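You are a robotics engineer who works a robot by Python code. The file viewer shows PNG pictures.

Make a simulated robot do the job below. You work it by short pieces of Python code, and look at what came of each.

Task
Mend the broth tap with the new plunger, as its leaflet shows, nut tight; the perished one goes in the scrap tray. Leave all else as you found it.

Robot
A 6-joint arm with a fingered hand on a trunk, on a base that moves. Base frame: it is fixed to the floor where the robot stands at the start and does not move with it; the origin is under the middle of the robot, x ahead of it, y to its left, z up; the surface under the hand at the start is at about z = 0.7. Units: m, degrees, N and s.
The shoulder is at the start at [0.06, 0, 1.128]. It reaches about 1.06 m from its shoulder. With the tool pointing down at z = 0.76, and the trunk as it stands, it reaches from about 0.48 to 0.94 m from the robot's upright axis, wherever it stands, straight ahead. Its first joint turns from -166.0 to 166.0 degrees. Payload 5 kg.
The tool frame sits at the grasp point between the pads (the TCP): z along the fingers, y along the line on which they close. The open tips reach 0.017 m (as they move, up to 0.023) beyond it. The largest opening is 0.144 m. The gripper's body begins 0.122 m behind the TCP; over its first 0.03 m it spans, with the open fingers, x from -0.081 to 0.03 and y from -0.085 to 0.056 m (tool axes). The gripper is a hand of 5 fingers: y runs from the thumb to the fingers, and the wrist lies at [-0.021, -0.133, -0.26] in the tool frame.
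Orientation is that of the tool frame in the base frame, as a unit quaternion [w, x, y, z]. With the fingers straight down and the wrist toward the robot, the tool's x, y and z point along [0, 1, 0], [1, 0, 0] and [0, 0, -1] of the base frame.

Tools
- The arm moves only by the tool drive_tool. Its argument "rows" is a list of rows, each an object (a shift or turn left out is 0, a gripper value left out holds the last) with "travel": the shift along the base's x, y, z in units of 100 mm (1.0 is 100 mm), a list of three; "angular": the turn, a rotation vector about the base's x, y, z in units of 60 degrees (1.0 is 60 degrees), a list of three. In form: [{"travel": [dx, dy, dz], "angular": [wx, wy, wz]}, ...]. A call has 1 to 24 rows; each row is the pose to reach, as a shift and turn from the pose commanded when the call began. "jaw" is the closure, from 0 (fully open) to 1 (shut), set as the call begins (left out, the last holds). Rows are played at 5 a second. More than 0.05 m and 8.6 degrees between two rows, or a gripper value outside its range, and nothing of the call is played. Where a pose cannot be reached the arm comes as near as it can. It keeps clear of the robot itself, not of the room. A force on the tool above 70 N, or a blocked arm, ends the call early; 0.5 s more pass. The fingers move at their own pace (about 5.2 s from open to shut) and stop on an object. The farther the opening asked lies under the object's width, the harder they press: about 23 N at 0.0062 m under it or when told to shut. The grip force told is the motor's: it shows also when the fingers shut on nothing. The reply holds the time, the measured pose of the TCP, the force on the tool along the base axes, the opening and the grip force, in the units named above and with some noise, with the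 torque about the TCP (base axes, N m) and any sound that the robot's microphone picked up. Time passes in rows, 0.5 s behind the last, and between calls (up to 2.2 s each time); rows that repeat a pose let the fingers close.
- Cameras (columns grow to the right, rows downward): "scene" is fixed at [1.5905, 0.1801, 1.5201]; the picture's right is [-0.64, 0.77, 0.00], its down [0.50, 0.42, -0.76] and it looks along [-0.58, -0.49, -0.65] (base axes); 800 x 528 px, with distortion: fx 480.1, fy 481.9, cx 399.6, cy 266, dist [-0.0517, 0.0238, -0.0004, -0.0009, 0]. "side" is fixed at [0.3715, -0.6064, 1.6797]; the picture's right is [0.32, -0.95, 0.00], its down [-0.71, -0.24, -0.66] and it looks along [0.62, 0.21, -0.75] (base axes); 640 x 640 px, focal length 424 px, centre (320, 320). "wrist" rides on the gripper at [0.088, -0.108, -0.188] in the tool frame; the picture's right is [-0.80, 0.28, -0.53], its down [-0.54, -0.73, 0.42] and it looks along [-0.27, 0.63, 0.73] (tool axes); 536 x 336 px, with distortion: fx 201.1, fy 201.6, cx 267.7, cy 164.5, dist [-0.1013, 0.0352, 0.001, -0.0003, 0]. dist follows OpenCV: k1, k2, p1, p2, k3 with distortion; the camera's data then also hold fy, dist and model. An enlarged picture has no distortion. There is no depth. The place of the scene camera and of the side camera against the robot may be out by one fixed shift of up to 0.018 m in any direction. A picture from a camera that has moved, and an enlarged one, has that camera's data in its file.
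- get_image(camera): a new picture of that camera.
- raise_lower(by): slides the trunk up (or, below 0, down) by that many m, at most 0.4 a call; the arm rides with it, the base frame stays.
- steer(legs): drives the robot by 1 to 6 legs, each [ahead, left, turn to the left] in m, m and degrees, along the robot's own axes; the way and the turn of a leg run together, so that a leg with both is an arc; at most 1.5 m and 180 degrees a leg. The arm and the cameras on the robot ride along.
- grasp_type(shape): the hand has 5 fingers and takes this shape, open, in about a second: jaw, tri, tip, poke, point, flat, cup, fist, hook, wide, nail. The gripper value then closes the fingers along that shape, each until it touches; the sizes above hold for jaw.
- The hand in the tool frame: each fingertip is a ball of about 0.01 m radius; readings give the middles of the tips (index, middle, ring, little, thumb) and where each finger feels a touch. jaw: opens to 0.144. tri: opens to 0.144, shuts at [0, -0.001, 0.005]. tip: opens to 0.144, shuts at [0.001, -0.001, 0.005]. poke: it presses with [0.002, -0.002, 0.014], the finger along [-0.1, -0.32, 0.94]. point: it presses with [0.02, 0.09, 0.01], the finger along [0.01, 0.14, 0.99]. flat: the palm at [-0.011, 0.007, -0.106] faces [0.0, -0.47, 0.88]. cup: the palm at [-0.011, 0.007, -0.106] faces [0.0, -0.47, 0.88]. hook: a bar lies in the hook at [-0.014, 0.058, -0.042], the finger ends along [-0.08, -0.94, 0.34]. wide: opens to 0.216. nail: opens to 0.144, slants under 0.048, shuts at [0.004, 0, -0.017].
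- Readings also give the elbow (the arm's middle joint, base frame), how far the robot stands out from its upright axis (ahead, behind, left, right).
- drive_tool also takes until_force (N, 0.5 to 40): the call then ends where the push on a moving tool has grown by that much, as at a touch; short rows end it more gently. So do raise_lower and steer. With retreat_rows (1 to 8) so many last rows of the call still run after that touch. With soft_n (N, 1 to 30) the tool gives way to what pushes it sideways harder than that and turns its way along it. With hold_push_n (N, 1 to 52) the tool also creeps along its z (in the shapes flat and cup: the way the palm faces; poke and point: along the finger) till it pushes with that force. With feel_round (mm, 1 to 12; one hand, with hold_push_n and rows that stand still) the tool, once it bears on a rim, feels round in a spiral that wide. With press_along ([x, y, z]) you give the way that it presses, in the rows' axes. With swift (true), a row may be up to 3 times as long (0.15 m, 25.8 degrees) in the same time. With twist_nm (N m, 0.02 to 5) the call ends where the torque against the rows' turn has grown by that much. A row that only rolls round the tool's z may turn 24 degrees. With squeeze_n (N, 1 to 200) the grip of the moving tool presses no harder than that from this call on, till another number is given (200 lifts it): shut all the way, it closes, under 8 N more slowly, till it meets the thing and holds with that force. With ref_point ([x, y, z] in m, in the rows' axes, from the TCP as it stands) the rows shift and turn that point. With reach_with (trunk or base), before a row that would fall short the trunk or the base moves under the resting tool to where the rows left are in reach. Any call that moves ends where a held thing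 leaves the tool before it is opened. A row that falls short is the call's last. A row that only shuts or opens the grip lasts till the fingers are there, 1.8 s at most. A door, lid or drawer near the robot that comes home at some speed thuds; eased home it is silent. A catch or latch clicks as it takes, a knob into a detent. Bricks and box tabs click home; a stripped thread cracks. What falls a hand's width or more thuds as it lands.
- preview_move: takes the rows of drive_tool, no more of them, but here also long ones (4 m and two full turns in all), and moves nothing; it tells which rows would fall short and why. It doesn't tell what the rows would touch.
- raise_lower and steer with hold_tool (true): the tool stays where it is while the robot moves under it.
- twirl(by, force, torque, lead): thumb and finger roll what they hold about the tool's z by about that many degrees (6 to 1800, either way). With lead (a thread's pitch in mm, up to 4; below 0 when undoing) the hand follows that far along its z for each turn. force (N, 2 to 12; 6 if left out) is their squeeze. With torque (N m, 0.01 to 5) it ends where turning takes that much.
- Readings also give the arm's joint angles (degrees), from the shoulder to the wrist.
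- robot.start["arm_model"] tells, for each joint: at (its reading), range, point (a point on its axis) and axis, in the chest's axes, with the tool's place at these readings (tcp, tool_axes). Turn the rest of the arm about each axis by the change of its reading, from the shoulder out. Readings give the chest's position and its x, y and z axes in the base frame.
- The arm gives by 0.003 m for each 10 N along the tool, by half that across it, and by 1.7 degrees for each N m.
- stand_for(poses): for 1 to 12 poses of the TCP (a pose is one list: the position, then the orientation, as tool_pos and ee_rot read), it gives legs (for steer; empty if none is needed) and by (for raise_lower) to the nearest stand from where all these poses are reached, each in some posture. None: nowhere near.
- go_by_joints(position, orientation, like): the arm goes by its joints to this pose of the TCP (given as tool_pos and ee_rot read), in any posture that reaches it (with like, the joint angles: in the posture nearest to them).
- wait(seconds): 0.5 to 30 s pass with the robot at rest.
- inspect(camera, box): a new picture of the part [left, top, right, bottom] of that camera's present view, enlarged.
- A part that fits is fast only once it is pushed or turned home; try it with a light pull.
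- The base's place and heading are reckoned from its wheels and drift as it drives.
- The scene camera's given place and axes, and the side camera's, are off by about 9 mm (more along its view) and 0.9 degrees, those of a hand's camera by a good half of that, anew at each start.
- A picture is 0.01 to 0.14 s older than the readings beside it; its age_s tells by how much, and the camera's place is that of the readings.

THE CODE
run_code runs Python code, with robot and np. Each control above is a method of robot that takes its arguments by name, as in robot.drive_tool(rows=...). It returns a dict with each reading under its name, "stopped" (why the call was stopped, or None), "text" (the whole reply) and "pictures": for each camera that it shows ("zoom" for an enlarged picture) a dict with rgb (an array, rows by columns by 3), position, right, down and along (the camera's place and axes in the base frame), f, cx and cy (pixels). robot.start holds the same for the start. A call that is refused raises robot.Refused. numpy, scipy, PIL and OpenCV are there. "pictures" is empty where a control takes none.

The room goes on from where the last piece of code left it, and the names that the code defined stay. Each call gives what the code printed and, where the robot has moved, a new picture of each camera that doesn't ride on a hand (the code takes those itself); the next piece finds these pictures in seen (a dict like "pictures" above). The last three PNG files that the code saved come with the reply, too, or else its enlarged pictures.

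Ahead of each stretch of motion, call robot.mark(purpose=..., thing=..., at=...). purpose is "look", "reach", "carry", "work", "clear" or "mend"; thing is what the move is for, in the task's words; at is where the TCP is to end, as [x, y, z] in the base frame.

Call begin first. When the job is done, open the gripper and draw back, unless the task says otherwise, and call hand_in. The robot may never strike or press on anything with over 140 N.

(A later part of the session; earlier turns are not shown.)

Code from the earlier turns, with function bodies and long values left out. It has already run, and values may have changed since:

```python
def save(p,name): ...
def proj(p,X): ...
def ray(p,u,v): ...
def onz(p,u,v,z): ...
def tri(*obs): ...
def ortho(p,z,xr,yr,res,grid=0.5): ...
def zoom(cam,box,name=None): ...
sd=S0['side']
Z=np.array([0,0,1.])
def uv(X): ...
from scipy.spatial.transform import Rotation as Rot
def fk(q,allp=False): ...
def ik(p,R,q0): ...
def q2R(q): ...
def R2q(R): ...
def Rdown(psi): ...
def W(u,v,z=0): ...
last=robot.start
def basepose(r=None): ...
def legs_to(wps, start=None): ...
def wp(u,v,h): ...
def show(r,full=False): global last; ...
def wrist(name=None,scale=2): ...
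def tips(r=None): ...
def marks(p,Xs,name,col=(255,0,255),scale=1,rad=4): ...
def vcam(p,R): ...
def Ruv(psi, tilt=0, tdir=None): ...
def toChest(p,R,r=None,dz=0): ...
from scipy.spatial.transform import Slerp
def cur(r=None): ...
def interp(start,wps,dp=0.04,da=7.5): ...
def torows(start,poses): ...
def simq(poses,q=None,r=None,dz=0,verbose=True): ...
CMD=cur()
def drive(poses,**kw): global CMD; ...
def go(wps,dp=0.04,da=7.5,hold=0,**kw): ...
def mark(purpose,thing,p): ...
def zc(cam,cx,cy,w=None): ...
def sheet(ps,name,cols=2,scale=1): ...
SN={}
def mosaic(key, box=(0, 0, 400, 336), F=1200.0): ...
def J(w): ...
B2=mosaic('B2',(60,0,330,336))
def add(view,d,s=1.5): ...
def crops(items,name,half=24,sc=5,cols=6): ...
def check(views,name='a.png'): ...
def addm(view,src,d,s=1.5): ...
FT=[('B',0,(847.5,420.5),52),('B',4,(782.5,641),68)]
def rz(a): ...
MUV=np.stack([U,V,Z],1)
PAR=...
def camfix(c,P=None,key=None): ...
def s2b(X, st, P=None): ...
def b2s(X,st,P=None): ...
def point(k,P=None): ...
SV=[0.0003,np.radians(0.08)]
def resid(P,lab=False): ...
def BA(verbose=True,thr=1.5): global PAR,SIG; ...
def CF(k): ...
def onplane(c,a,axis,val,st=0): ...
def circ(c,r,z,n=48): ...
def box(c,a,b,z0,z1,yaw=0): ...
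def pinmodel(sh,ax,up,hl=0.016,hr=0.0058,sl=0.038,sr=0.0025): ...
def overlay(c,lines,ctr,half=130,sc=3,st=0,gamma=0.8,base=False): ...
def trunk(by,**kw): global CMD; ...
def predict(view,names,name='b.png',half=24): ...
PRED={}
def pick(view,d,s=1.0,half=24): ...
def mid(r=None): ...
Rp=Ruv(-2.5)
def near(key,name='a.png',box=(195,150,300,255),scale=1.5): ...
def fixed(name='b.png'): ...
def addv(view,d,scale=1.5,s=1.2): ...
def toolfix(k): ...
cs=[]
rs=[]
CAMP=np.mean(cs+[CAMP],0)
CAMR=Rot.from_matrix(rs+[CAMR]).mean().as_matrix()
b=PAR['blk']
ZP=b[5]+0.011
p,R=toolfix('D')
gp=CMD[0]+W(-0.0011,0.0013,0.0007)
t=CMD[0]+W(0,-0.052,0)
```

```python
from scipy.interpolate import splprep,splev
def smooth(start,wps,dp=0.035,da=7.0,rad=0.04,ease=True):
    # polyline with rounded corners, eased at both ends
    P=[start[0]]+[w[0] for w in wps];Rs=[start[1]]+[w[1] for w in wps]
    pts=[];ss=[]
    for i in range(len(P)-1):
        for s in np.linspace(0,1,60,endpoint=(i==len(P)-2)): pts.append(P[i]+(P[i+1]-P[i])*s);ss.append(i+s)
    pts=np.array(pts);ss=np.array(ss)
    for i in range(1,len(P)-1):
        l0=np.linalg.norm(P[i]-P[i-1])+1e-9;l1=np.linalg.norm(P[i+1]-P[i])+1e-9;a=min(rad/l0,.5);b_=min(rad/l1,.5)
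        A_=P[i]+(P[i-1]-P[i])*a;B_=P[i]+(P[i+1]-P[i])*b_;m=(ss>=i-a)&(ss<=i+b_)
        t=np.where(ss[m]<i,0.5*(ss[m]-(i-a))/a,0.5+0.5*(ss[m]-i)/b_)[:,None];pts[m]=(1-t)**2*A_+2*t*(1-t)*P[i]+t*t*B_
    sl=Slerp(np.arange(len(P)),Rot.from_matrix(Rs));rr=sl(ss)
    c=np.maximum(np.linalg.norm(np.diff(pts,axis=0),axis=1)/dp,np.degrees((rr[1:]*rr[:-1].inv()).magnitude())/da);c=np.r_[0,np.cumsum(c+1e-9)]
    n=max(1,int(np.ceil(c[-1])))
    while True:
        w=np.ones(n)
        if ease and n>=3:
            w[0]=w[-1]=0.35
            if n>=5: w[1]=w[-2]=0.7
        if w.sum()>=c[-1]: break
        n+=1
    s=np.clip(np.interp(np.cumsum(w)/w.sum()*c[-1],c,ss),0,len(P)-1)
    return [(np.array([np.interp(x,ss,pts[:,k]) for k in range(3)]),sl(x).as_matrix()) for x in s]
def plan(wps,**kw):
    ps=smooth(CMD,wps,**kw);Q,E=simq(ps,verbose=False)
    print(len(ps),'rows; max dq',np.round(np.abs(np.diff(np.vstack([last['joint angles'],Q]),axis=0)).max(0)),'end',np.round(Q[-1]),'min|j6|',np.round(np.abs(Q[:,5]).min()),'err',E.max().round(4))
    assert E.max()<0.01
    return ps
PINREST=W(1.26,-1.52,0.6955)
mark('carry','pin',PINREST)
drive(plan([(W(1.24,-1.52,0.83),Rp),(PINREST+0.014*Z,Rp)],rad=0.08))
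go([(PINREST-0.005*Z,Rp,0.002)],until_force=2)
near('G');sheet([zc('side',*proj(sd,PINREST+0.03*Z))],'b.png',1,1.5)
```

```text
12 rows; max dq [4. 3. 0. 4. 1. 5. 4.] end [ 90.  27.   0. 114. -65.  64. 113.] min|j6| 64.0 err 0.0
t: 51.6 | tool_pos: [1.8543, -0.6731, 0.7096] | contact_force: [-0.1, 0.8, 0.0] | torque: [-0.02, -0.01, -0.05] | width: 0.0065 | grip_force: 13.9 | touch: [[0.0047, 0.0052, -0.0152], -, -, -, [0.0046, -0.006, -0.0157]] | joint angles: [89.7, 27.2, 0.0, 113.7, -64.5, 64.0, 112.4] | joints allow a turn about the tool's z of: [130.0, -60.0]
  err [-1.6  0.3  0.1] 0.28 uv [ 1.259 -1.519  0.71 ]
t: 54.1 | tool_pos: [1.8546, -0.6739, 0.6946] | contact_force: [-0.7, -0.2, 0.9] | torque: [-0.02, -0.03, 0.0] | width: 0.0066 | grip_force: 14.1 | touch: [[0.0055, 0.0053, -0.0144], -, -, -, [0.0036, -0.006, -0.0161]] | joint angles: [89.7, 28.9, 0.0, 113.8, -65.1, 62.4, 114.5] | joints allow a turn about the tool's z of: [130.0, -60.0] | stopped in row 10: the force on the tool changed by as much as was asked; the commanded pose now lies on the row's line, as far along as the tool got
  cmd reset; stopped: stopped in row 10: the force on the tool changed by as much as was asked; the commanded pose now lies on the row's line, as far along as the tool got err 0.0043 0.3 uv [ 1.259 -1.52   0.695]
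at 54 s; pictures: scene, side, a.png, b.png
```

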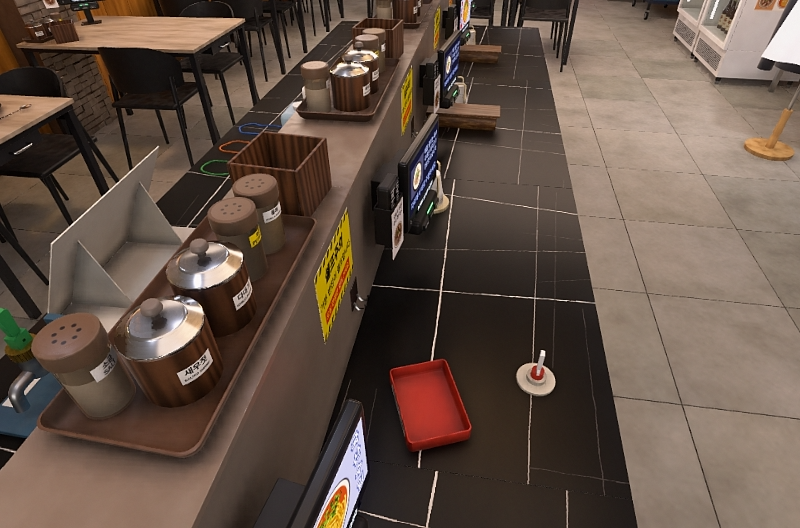

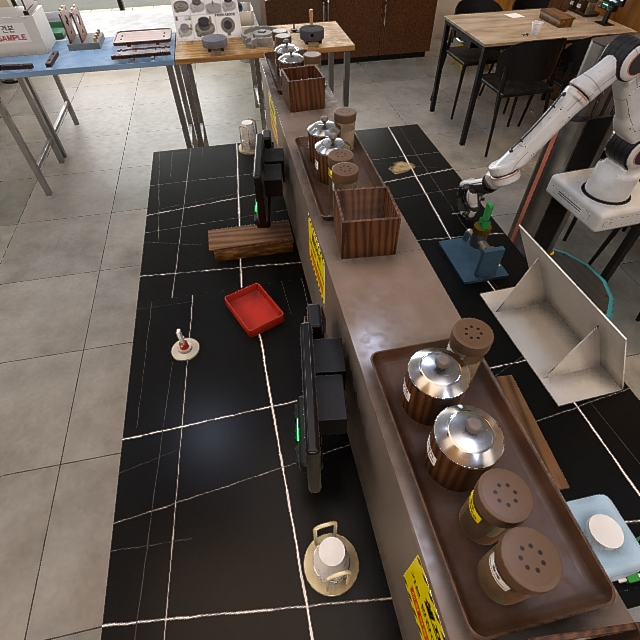

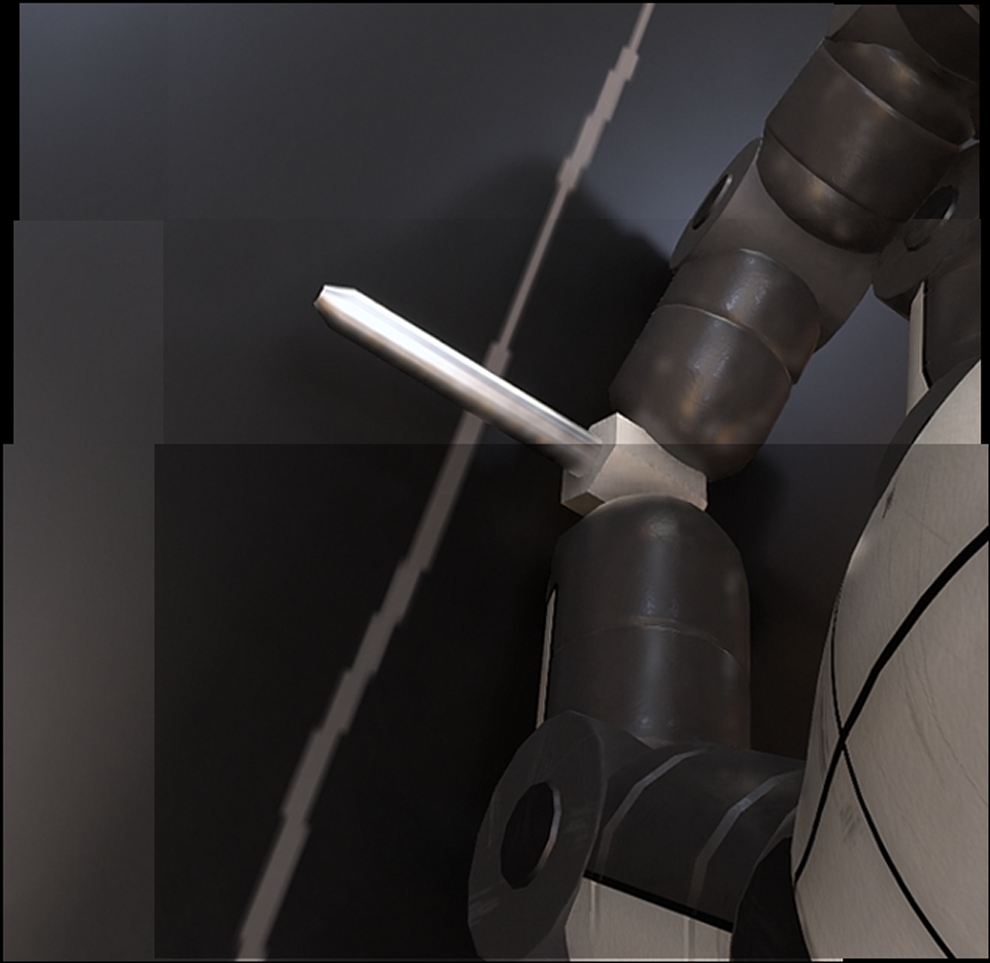

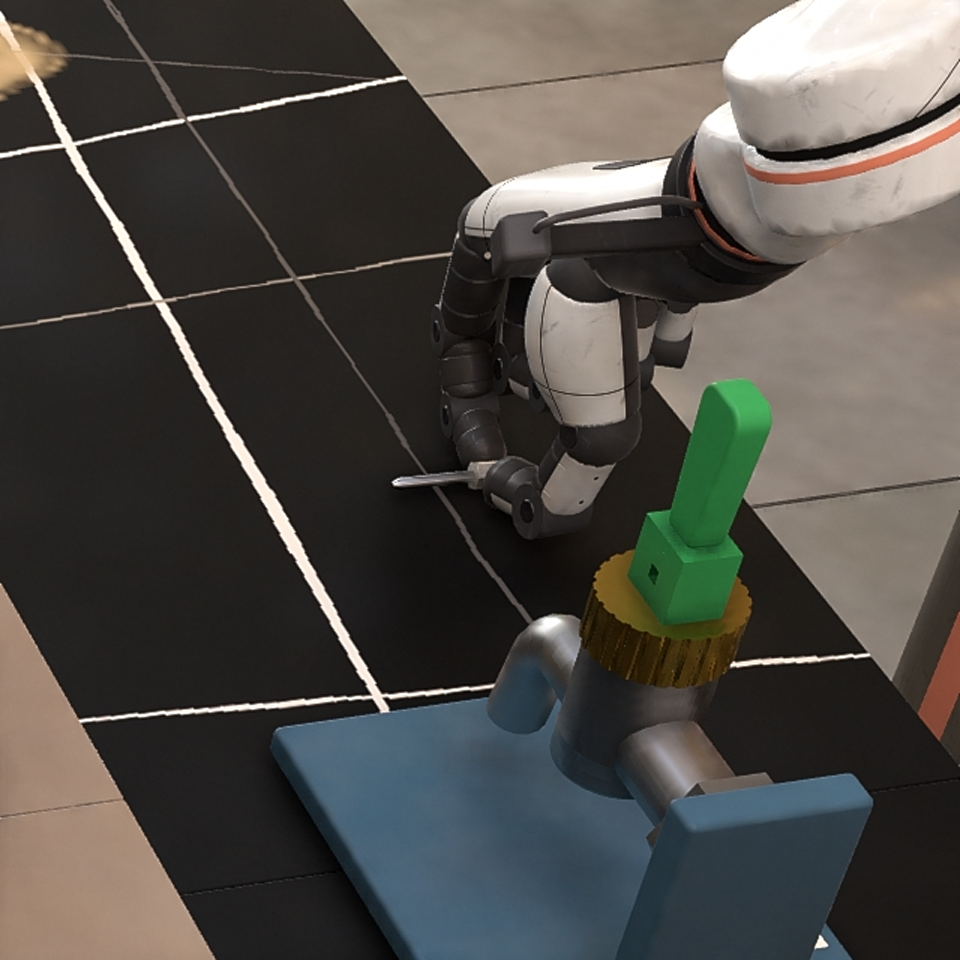

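```python
CMD=(np.r_[PINREST[:2],0.6944],Rp)
def drive(poses,**kw):
    global CMD
    r=None
    while poses:
        part,poses=poses[:24],poses[24:];st=CMD
        r=robot.drive_tool(rows=torows(CMD,part),**kw);show(r)
        m=cur(r);ep=np.linalg.norm(m[0]-part[-1][0]);ea=np.degrees(Rot.from_matrix(m[1]@part[-1][1].T).magnitude())
        if r['stopped'] and "lies on the row's line" in r['stopped'] and not any(k in kw for k in('hold_push_n','soft_n','retreat_rows')):
            f=[st]+interp(st,part,0.0002,0.2)
            CMD=min(f,key=lambda x:np.linalg.norm(x[0]-m[0])**2+(0.1*Rot.from_matrix(x[1]@m[1].T).magnitude())**2);print('  stopped; cmd',np.round(CMD[0]@MUV,4),'meas',np.round(m[0]@MUV,4));break
        if r['stopped'] or 'hold_push_n' in kw or 'soft_n' in kw or ep>0.008 or ea>4:
            CMD=m;print('  cmd reset to measured; err',round(ep,4),round(ea,2),'uv',np.round(m[0]@MUV,4));break
        CMD=part[-1];print('  err uv',np.round((m[0]-CMD[0])@MUV*1000,1),round(ea,2),'uv',np.round(m[0]@MUV,4))
    return r
mark('clear','pin',CMD[0]+0.08*Z)
drive([CMD]*4+smooth(CMD,[(CMD[0]+0.08*Z,Rp)],dp=0.03),jaw=J(0.024))
near('H',box=(130,130,300,336),scale=1);
```

```text
t: 57.0 | tool_pos: [1.8548, -0.6747, 0.7728] | contact_force: [-0.2, 0.3, 1.0] | torque: [0.0, -0.02, 0.01] | width: 0.0245 | grip_force: 0.1 | joint angles: [89.6, 20.1, 0.0, 113.1, -63.1, 70.6, 103.8] | joints allow a turn about the tool's z of: [140.0, -70.0]
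  err uv [-1.6 -0.5 -1.6] 0.3 uv [ 1.2584 -1.5205  0.7728]
at 57 s; pictures: scene, side, a.png
```

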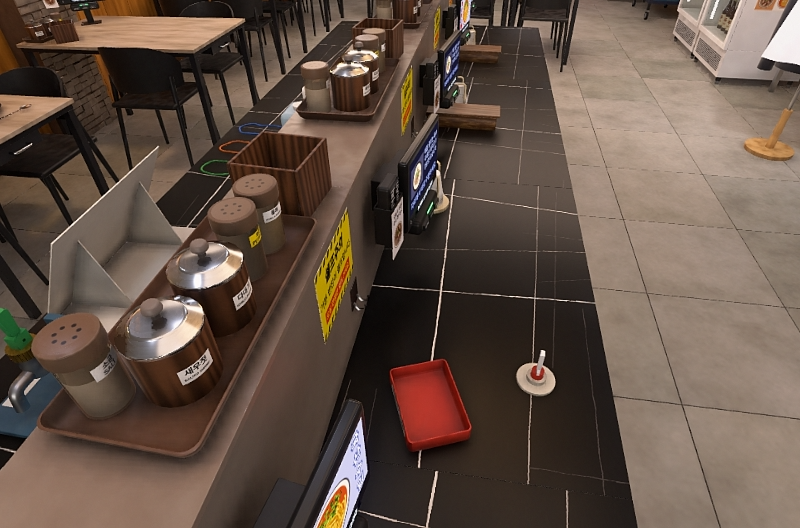

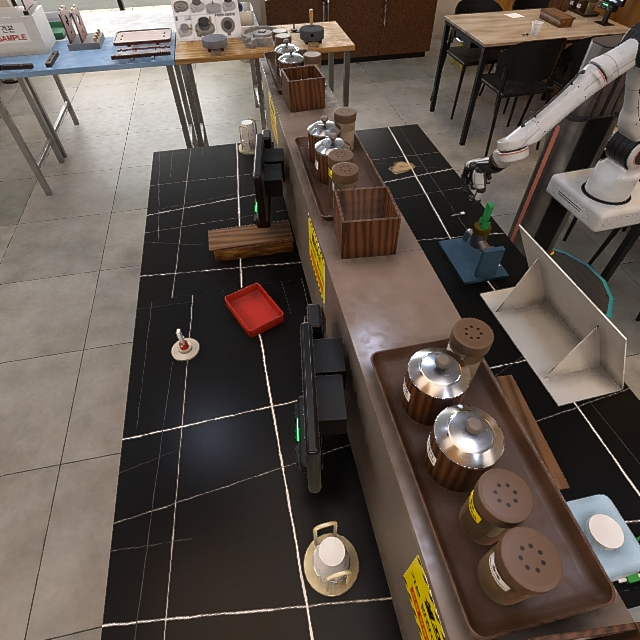

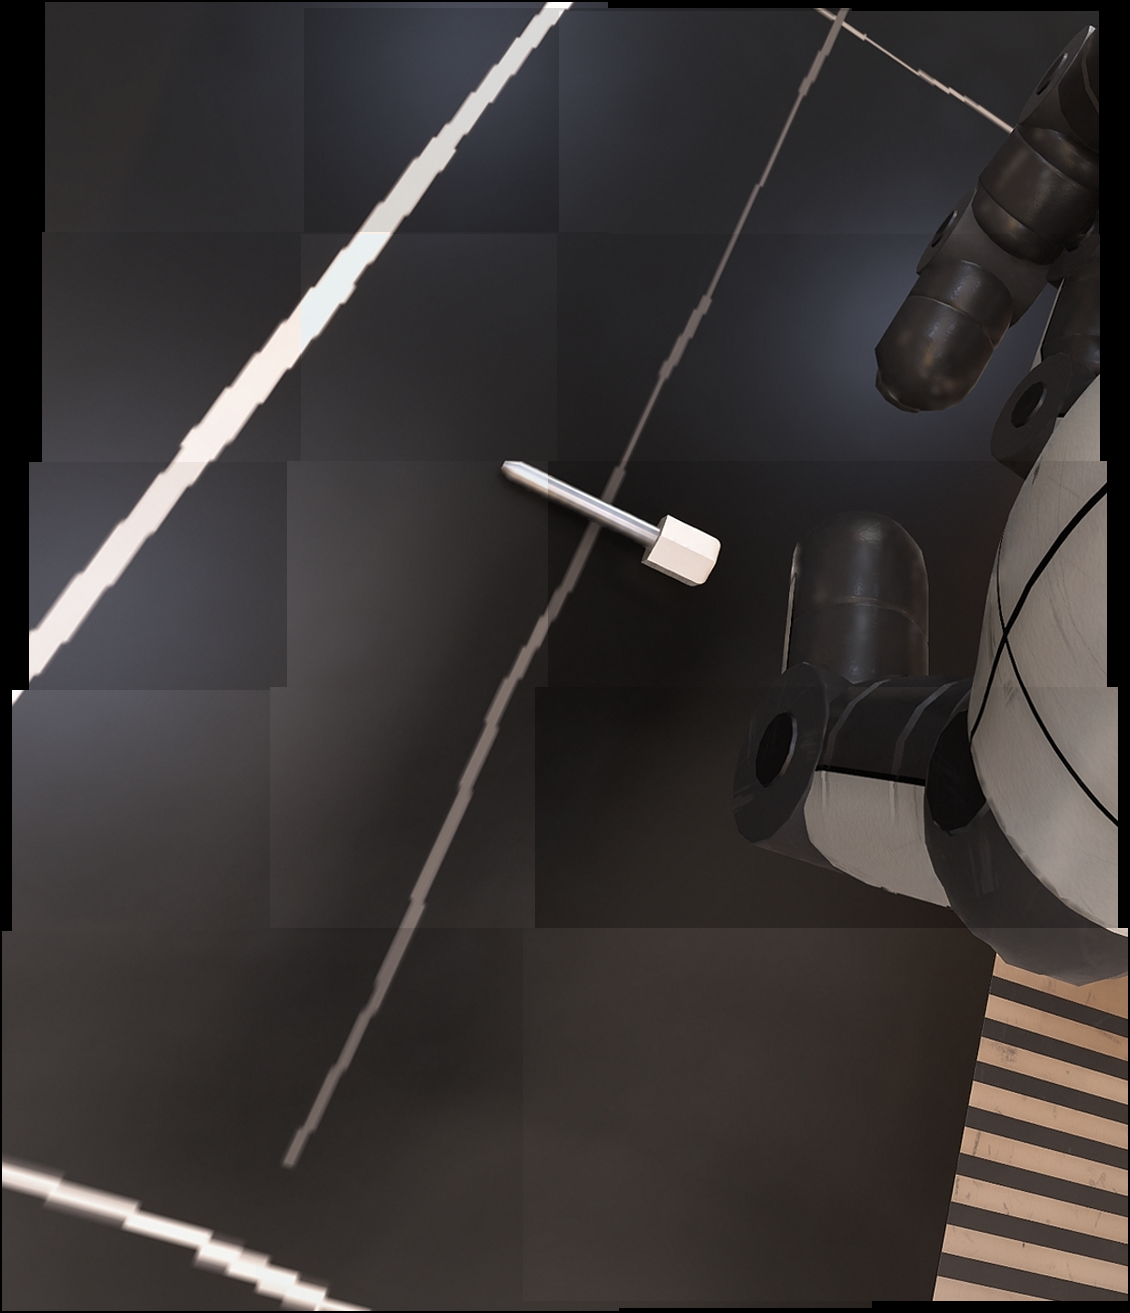

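```python
R90=Ruv(90)
TAP=np.array([0.998,-1.431])
ps=plan([(W(1.2,-1.49,0.97),Ruv(45)),(W(0.997,-1.4303,0.975),R90)],rad=0.1,da=6,dp=0.03)
mark('reach','lever',W(0.997,-1.4303,0.912))
show(robot.grasp_type(shape='tip'))
drive(ps,jaw=J(0.036));print(last['fingertips'])
I=near('I',box=(130,130,300,336),scale=1)
predict('I',['L1','L2','L3','L4','hex2','hex3','Cx','Cge','kb_mm','kt_mm','kb_pm','kt_pm','kt_mp','kb_mp'])
```

```text
18 rows; max dq [1. 3. 0. 2. 4. 2. 6.] end [ 76.   6.   0. 101. -28.  45.  15.] min|j6| 45.0 err 0.0
t: 58.0 | tool_pos: [1.8553, -0.6744, 0.7728] | contact_force: [-0.1, 0.3, -0.7] | torque: [-0.02, -0.01, -0.02] | width: 0.13 | grip_force: 0.1 | joint angles: [89.7, 20.1, 0.0, 113.1, -63.1, 70.5, 103.7]
t: 63.2 | tool_pos: [1.5836, -0.7309, 0.9748] | contact_force: [0.3, 0.5, 0.5] | torque: [0.02, -0.02, 0.0] | width: 0.0358 | grip_force: 0.0 | joint angles: [76.4, 5.4, 0.0, 101.3, -28.1, 45.0, 14.9] | joints allow a turn about the tool's z of: [110.0, -120.0]
  err uv [-1.  -1.5 -0.2] 0.23 uv [ 0.996  -1.4318  0.9748]
[[-0.0005, 0.0279, 0.0046], [-0.0119, -0.0046, -0.0671], [-0.0349, -0.0104, -0.0785], [-0.0515, -0.0121, -0.0874], [0.0002, -0.0291, 0.0036]]
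at 63 s; pictures: scene, side, a.png, b.png
```

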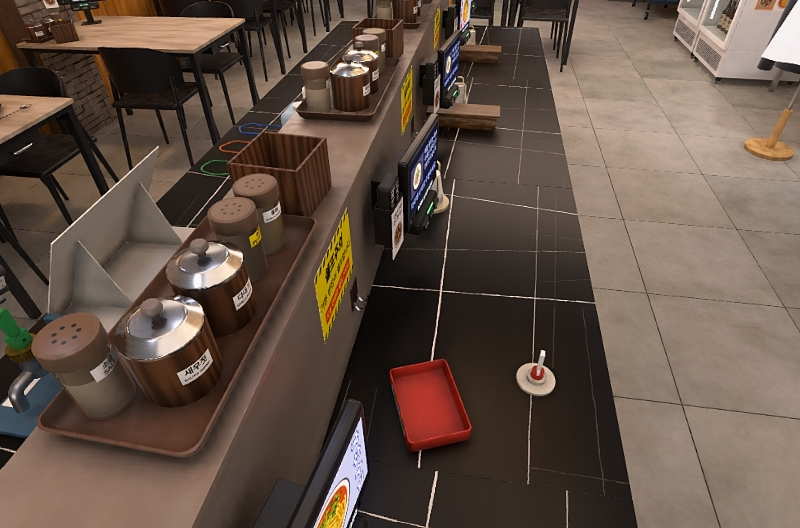

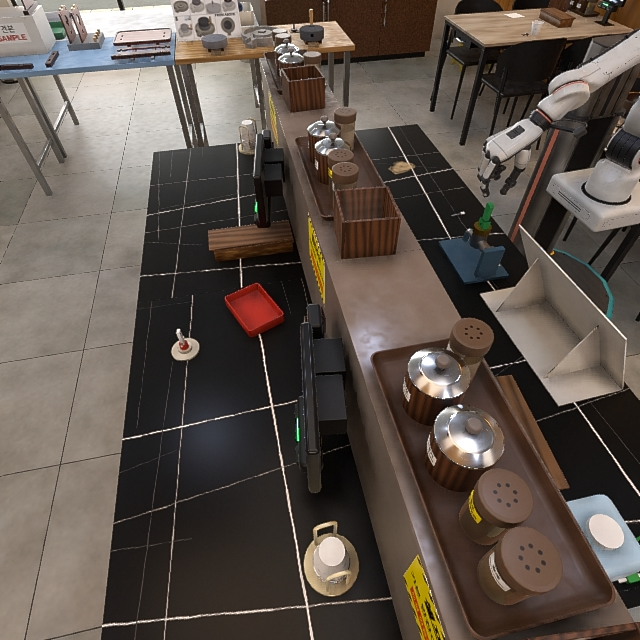

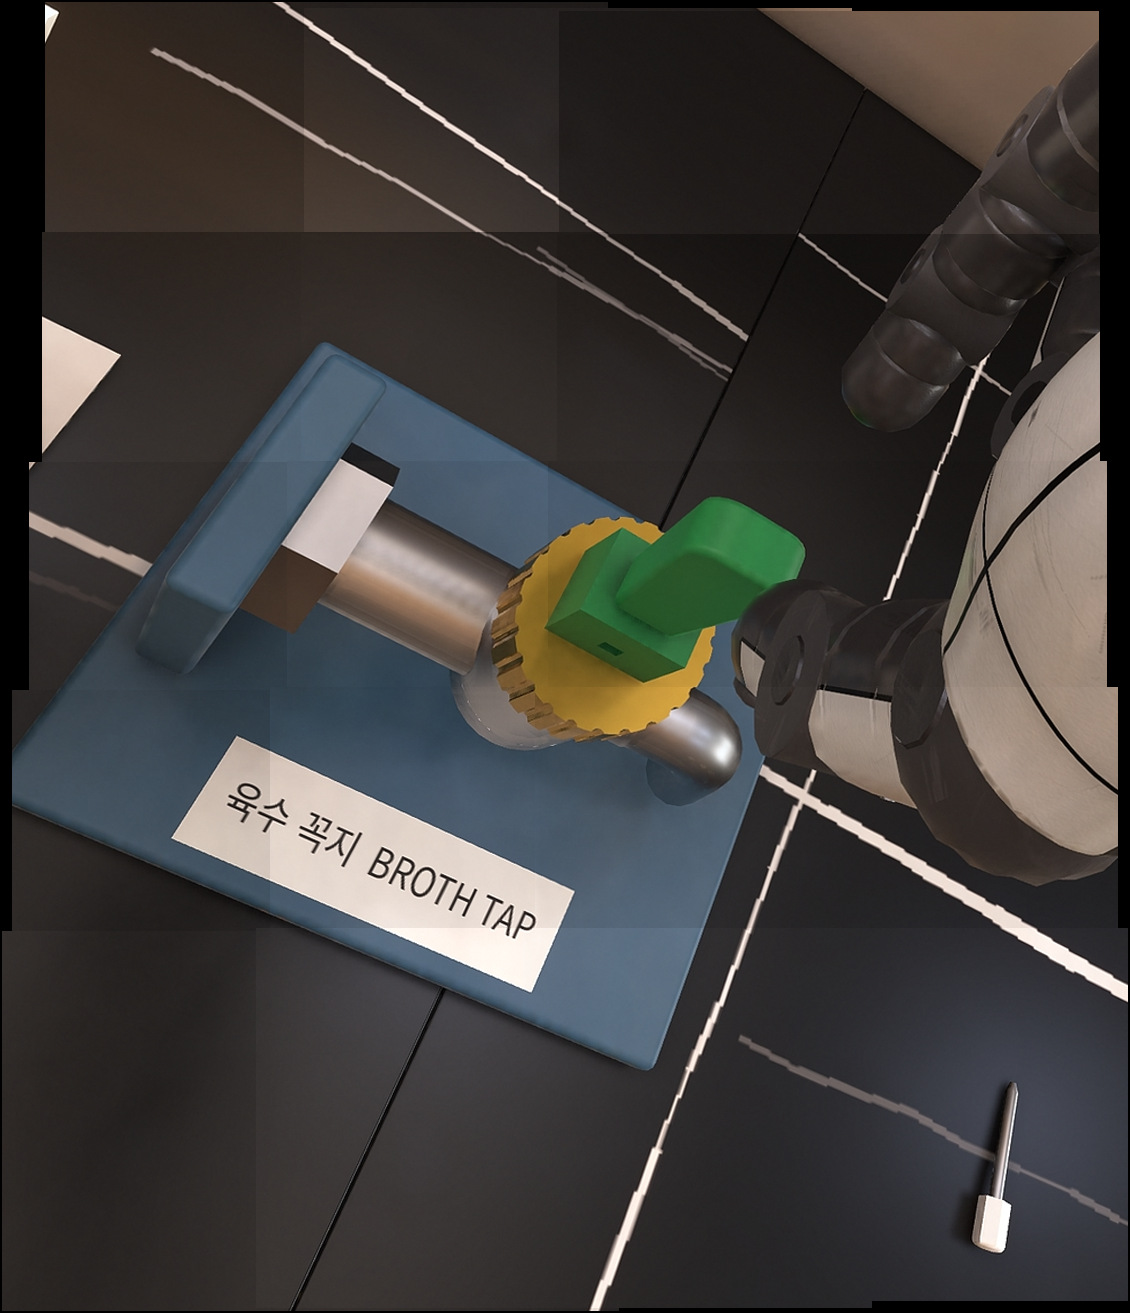

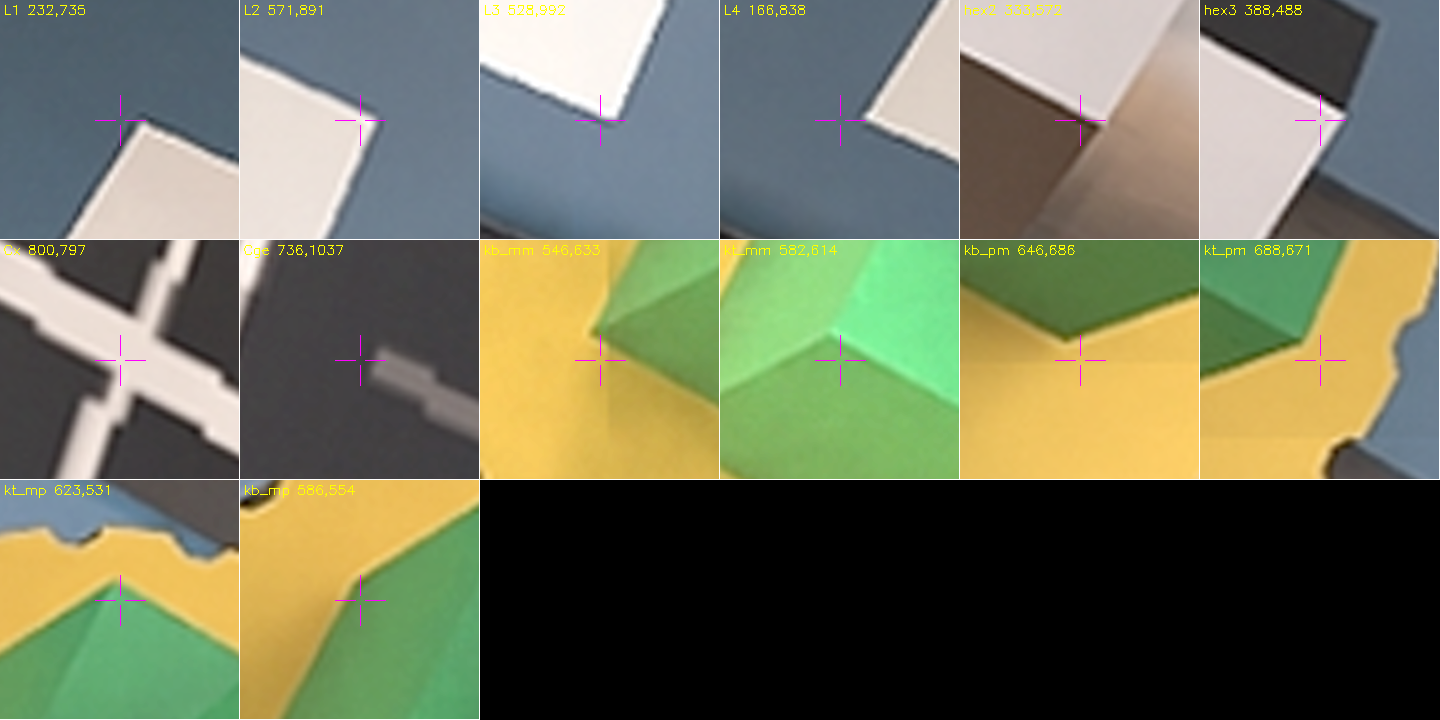

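```python
pick('I',{'L1':(142,119),'L2':(379,120),'L3':(617,124),'L4':(864,118),'hex2':(1103,127),'hex3':(1347,115),'Cx':(133,354,2),'Cge':(374,361,1.5)})
def px(k,a,half=24): return (PRED[k][0]+(a[0]%240-120)/(120//half),PRED[k][1]+(a[1]%240-120)/(120//half))
lv={k:px(k,a) for k,a in {'kb_mm':(588,333),'kt_mm':(831,331),'kb_pm':(1067,343),'kt_pm':(1304,342),'kt_mp':(117,579),'kb_mp':(355,580)}.items()}
add('I',{'Cw':(799,234.5,2),'Cg':(537,248,2)})
add('H',{'Cge':(288,1166,2)})
FT.append(('I',0,(889,384),48))
BA()
b=PAR['blk']
Pn={k:onplane(CF('I'),a,2,b[5] if k[1]=='b' else b[6]) for k,a in lv.items()}
for k,x in Pn.items(): print(k,np.round(x,4))
ctr=(Pn['kt_pm']+Pn['kt_mp']+Pn['kb_pm']+Pn['kb_mp'])/4;d=Pn['kt_pm']-Pn['kt_mm']+Pn['kb_pm']-Pn['kb_mm'];yaw=np.degrees(np.arctan2(d[1],d[0]));print(ctr,yaw)
p,R=toolfix('I');print('true tool',p@MUV,'cmd',CMD[0]@MUV)
mod=box(ctr,b[3],b[4],b[5],b[6],yaw)+[circ(b,0.0278,b[5]-0.0005)]+box(ctr,0.013,0.007,b[6],b[6]+0.052,yaw)
sheet([overlay(CF('I'),mod,[b[0],b[1],0.87],195,2.5)],'a.png',1)
```

```text
cost 15.691687017467602
mp [ 0.0079 -0.0031  0.0044] +- [0.0005 0.0006 0.0013]
mr [-0.0002  0.0037 -0.0036] +- [0.0018 0.0016 0.0024]
zc [0.7011] +- [0.0015]
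cn [ 0.1169 -1.6202 -1.0711  1.0362] +- [0.172  0.0006 0.0014 0.0007]
lab [ 0.9981 -1.4888  0.718   0.0539  0.0601  0.0151] +- [0.0005 0.0004 0.0014 0.1827 0.0002 0.0001]
blk [ 0.9982 -1.4308 -0.121   0.0151  0.0111  0.848   0.8747] +- [0.0006 0.0005 0.2771 0.0001 0.0001 0.0011 0.0011]
p_hex2 [ 0.9322 -1.4439  0.8156] +- [0.0006 0.0005 0.0012]
p_hex3 [ 0.9323 -1.4177  0.8156] +- [0.0006 0.0005 0.0014]
  res ('D', 'ft4') [1.5 0.8]
  res mp [ 2.  -0.8  1.1]
kb_mm [ 0.9809 -1.4413  0.848 ]
kt_mm [ 0.9811 -1.4412  0.8747]
kb_pm [ 1.0111 -1.4419  0.848 ]
kt_pm [ 1.0111 -1.4418  0.8747]
kt_mp [ 0.9815 -1.4189  0.8747]
kb_mp [ 0.9814 -1.419   0.848 ]
[ 0.99627201 -1.4304171   0.86134389] -1.1890409935901673
true tool [ 0.99627533 -1.4301436   0.97523758] cmd [ 0.997  -1.4303  0.975 ]
at 63 s; pictures: a.png
```

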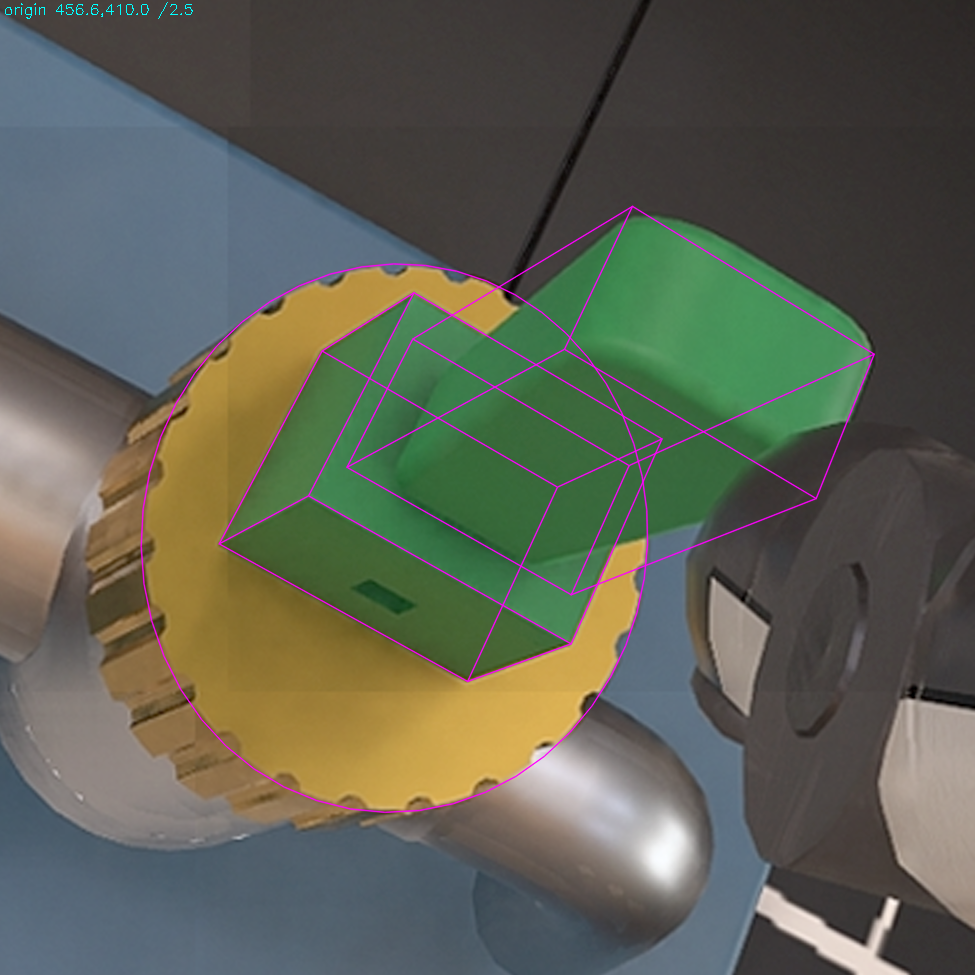

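```python
gl=W(0.997,-1.430,0.911)
drive(smooth(CMD,[(gl,R90)],dp=0.018),jaw=J(0.027))
drive([CMD]*5,jaw=1.0,squeeze_n=14);print(last['fingertips'])
near('J',box=(180,150,300,275),scale=1.3);fJ=fixed()
```

```text
t: 65.2 | tool_pos: [1.5829, -0.7296, 0.9108] | contact_force: [0.2, 0.5, -0.7] | torque: [0.03, 0.0, -0.02] | width: 0.0252 | grip_force: 0.0 | joint angles: [76.5, 8.3, 0.0, 107.1, -29.3, 35.4, 22.3] | joints allow a turn about the tool's z of: [120.0, -10.0]
  err uv [-0.9 -0.3 -0.2] 0.23 uv [ 0.9961 -1.4303  0.9108]
t: 67.4 | tool_pos: [1.583, -0.7293, 0.9113] | contact_force: [-0.9, -0.1, 0.0] | mean force: [-0.06, -0.07, 0.14] | torque: [0.04, -0.03, -0.01] | width: 0.0085 | grip_force: 14.0 | touch: [[0.0014, 0.0061, 0.0064], -, -, -, [0.0, -0.0073, 0.0039]] | joint angles: [76.5, 8.2, 0.0, 107.0, -29.3, 35.4, 22.2] | joints allow a turn about the tool's z of: [120.0, -10.0]
  err uv [-0.7 -0.1  0.3] 0.23 uv [ 0.9963 -1.4301  0.9113]
[[0.0004, 0.0133, 0.006], [-0.0116, -0.0039, -0.0819], [-0.0361, -0.0082, -0.0923], [-0.0511, -0.0081, -0.0995], [0.0, -0.0162, 0.0043]]
at 67 s; pictures: scene, side, a.png, b.png
```

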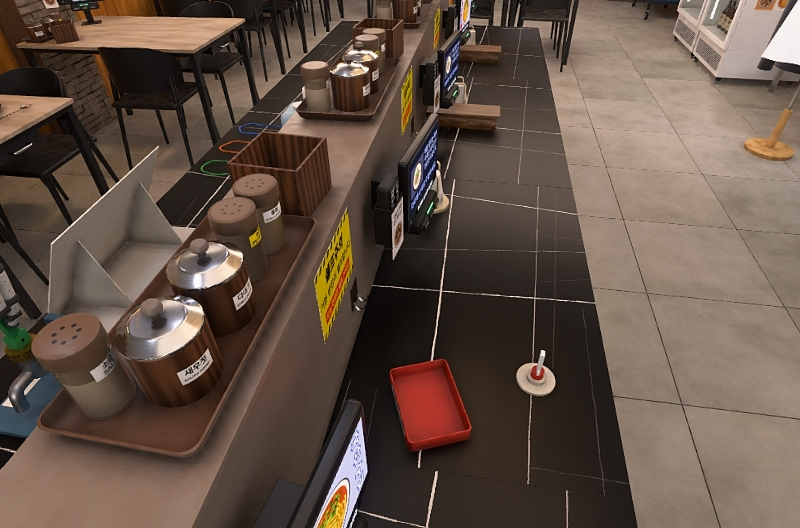

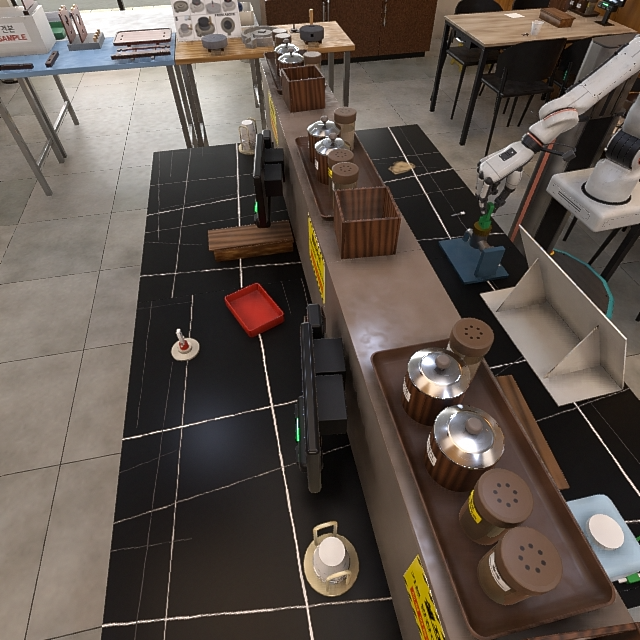

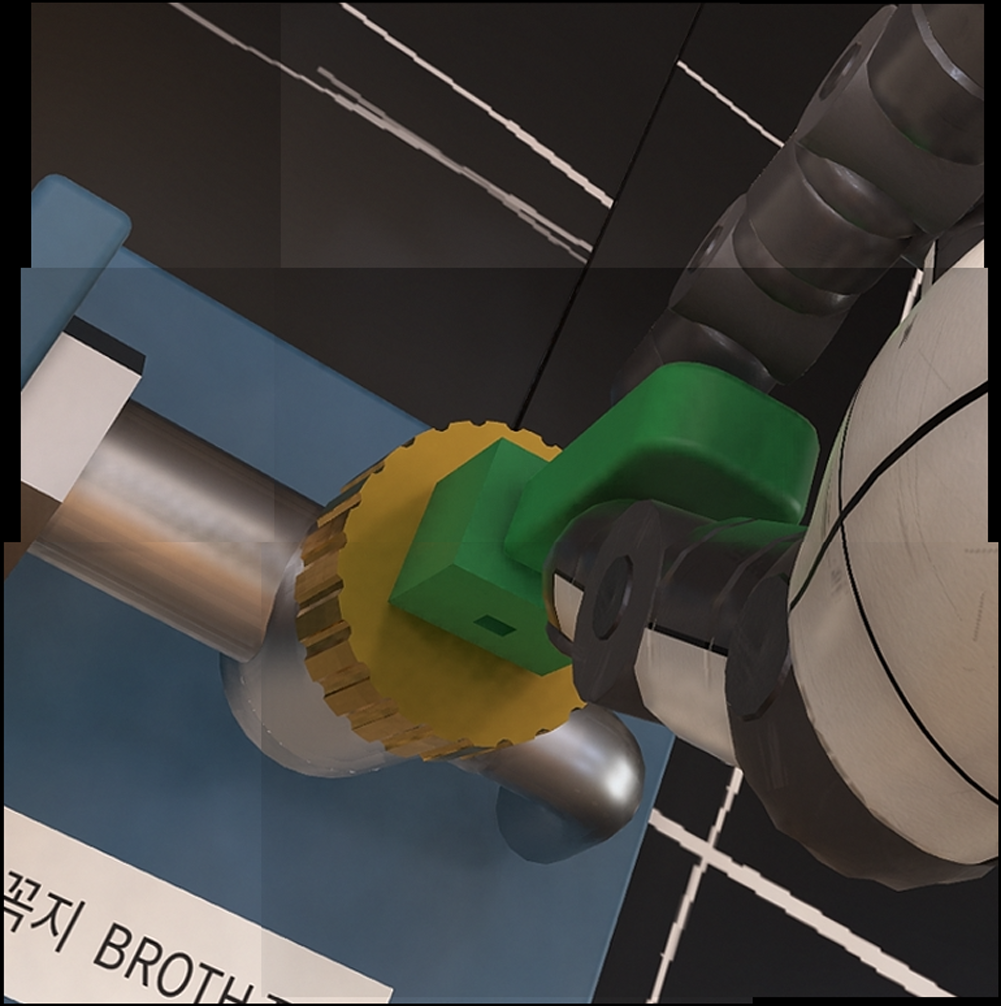

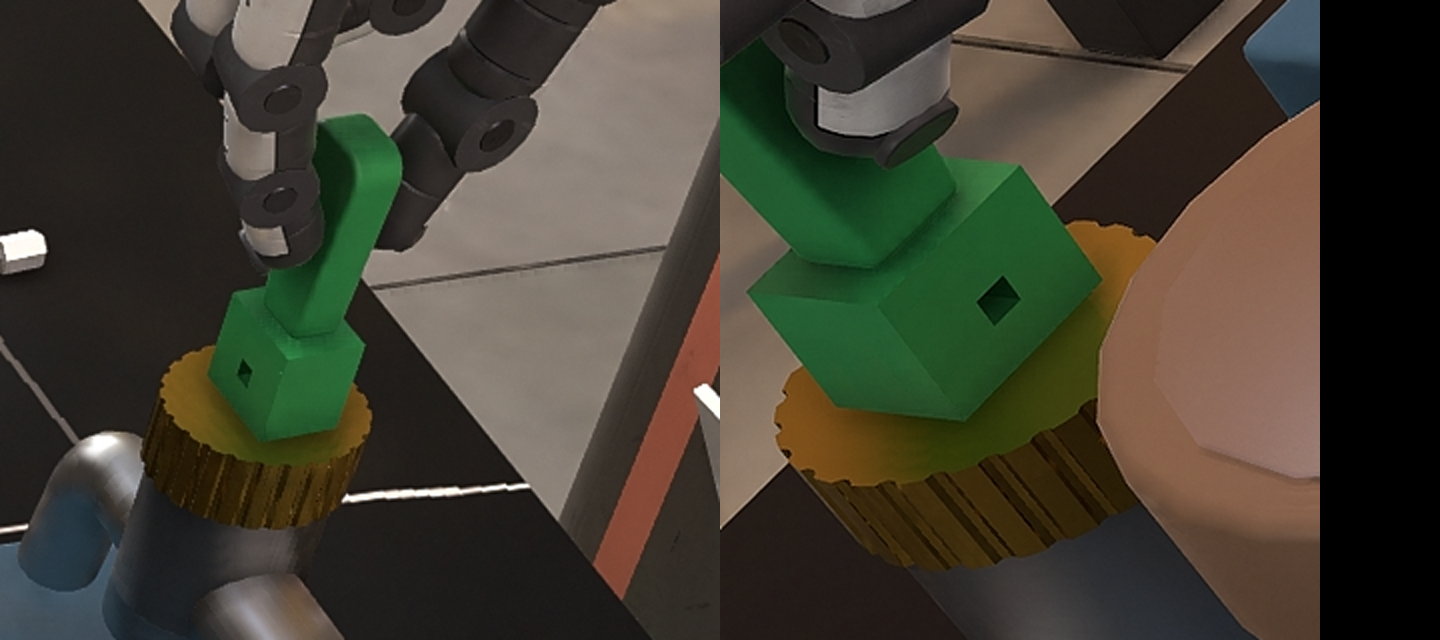

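```python
print('cup',uv(onz(camfix(B2),630,660,0.705)),'plate corners',[np.round(onplane(CF('I'),a,2,0.716),3) for a in [(325,342),(652,1068),(764,758)]])
for nm,(u,v,zz) in [('lever',(1.31,-1.33,0.764)),('lever',(1.19,-1.28,0.764)),('nut',(1.19,-1.33,0.718)),('nut',(1.05,-1.26,0.718)),('nut',(1.19,-1.40,0.718))]:
    for psi in (90,60): print(nm,u,v,psi,np.round(ik(*toChest(W(u,v,zz),Ruv(psi)),[100,30,0,100,-60,30,60])[0]))
GP_LEV=CMD
mark('carry','lever',W(1.31,-1.33,0.764))
go([(CMD[0]+0.04*Z,R90,0.005)],until_force=8)
near('K',box=(160,150,300,300),scale=1.2);fK=fixed()
```

```text
cup [ 1.303 -1.155  0.705] plate corners [array([ 0.889, -1.352,  0.716]), array([ 1.107, -1.509,  0.716]), array([ 1.107, -1.408,  0.716])]
lever 1.31 -1.33 90 [111.  34.   0.  93.  25.  23. -49.]
lever 1.31 -1.33 60 [104.  33.   0.  95. -41.  24.  43.]
lever 1.19 -1.28 90 [ 99.  38.   0.  86.   3.  22. -18.]
lever 1.19 -1.28 60 [ 92.  39.   0.  85. -49.  34.  53.]
nut 1.19 -1.33 90 [ 99.  35.   0.  99.  16.  11. -26.]
nut 1.19 -1.33 60 [ 92.  36.   0.  97. -61.  27.  71.]
nut 1.05 -1.26 90 [ 86.  45.   0.  81. -21.  21.  16.]
nut 1.05 -1.26 60 [ 80.  48.   0.  75. -56.  42.  65.]
nut 1.19 -1.4 90 [100.  27.   0. 113.  45.   6. -52.]
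nut 1.19 -1.4 60 [ 92.  27.   0. 112. -73.  23.  86.]
t: 69.4 | tool_pos: [1.5843, -0.7279, 0.9512] | contact_force: [0.5, 0.0, -0.2] | torque: [0.01, -0.01, 0.02] | width: 0.0093 | grip_force: 14.1 | touch: [[0.0019, 0.0062, 0.0063], -, -, -, [0.0006, -0.0071, 0.0038]] | joint angles: [76.6, 6.4, 0.0, 103.5, -28.2, 41.3, 17.3] | joints allow a turn about the tool's z of: [110.0, -130.0]
  err uv [1.1 0.5 0.2] 0.23 uv [ 0.9981 -1.4295  0.9512]
at 69 s; pictures: scene, side, a.png, b.png
```

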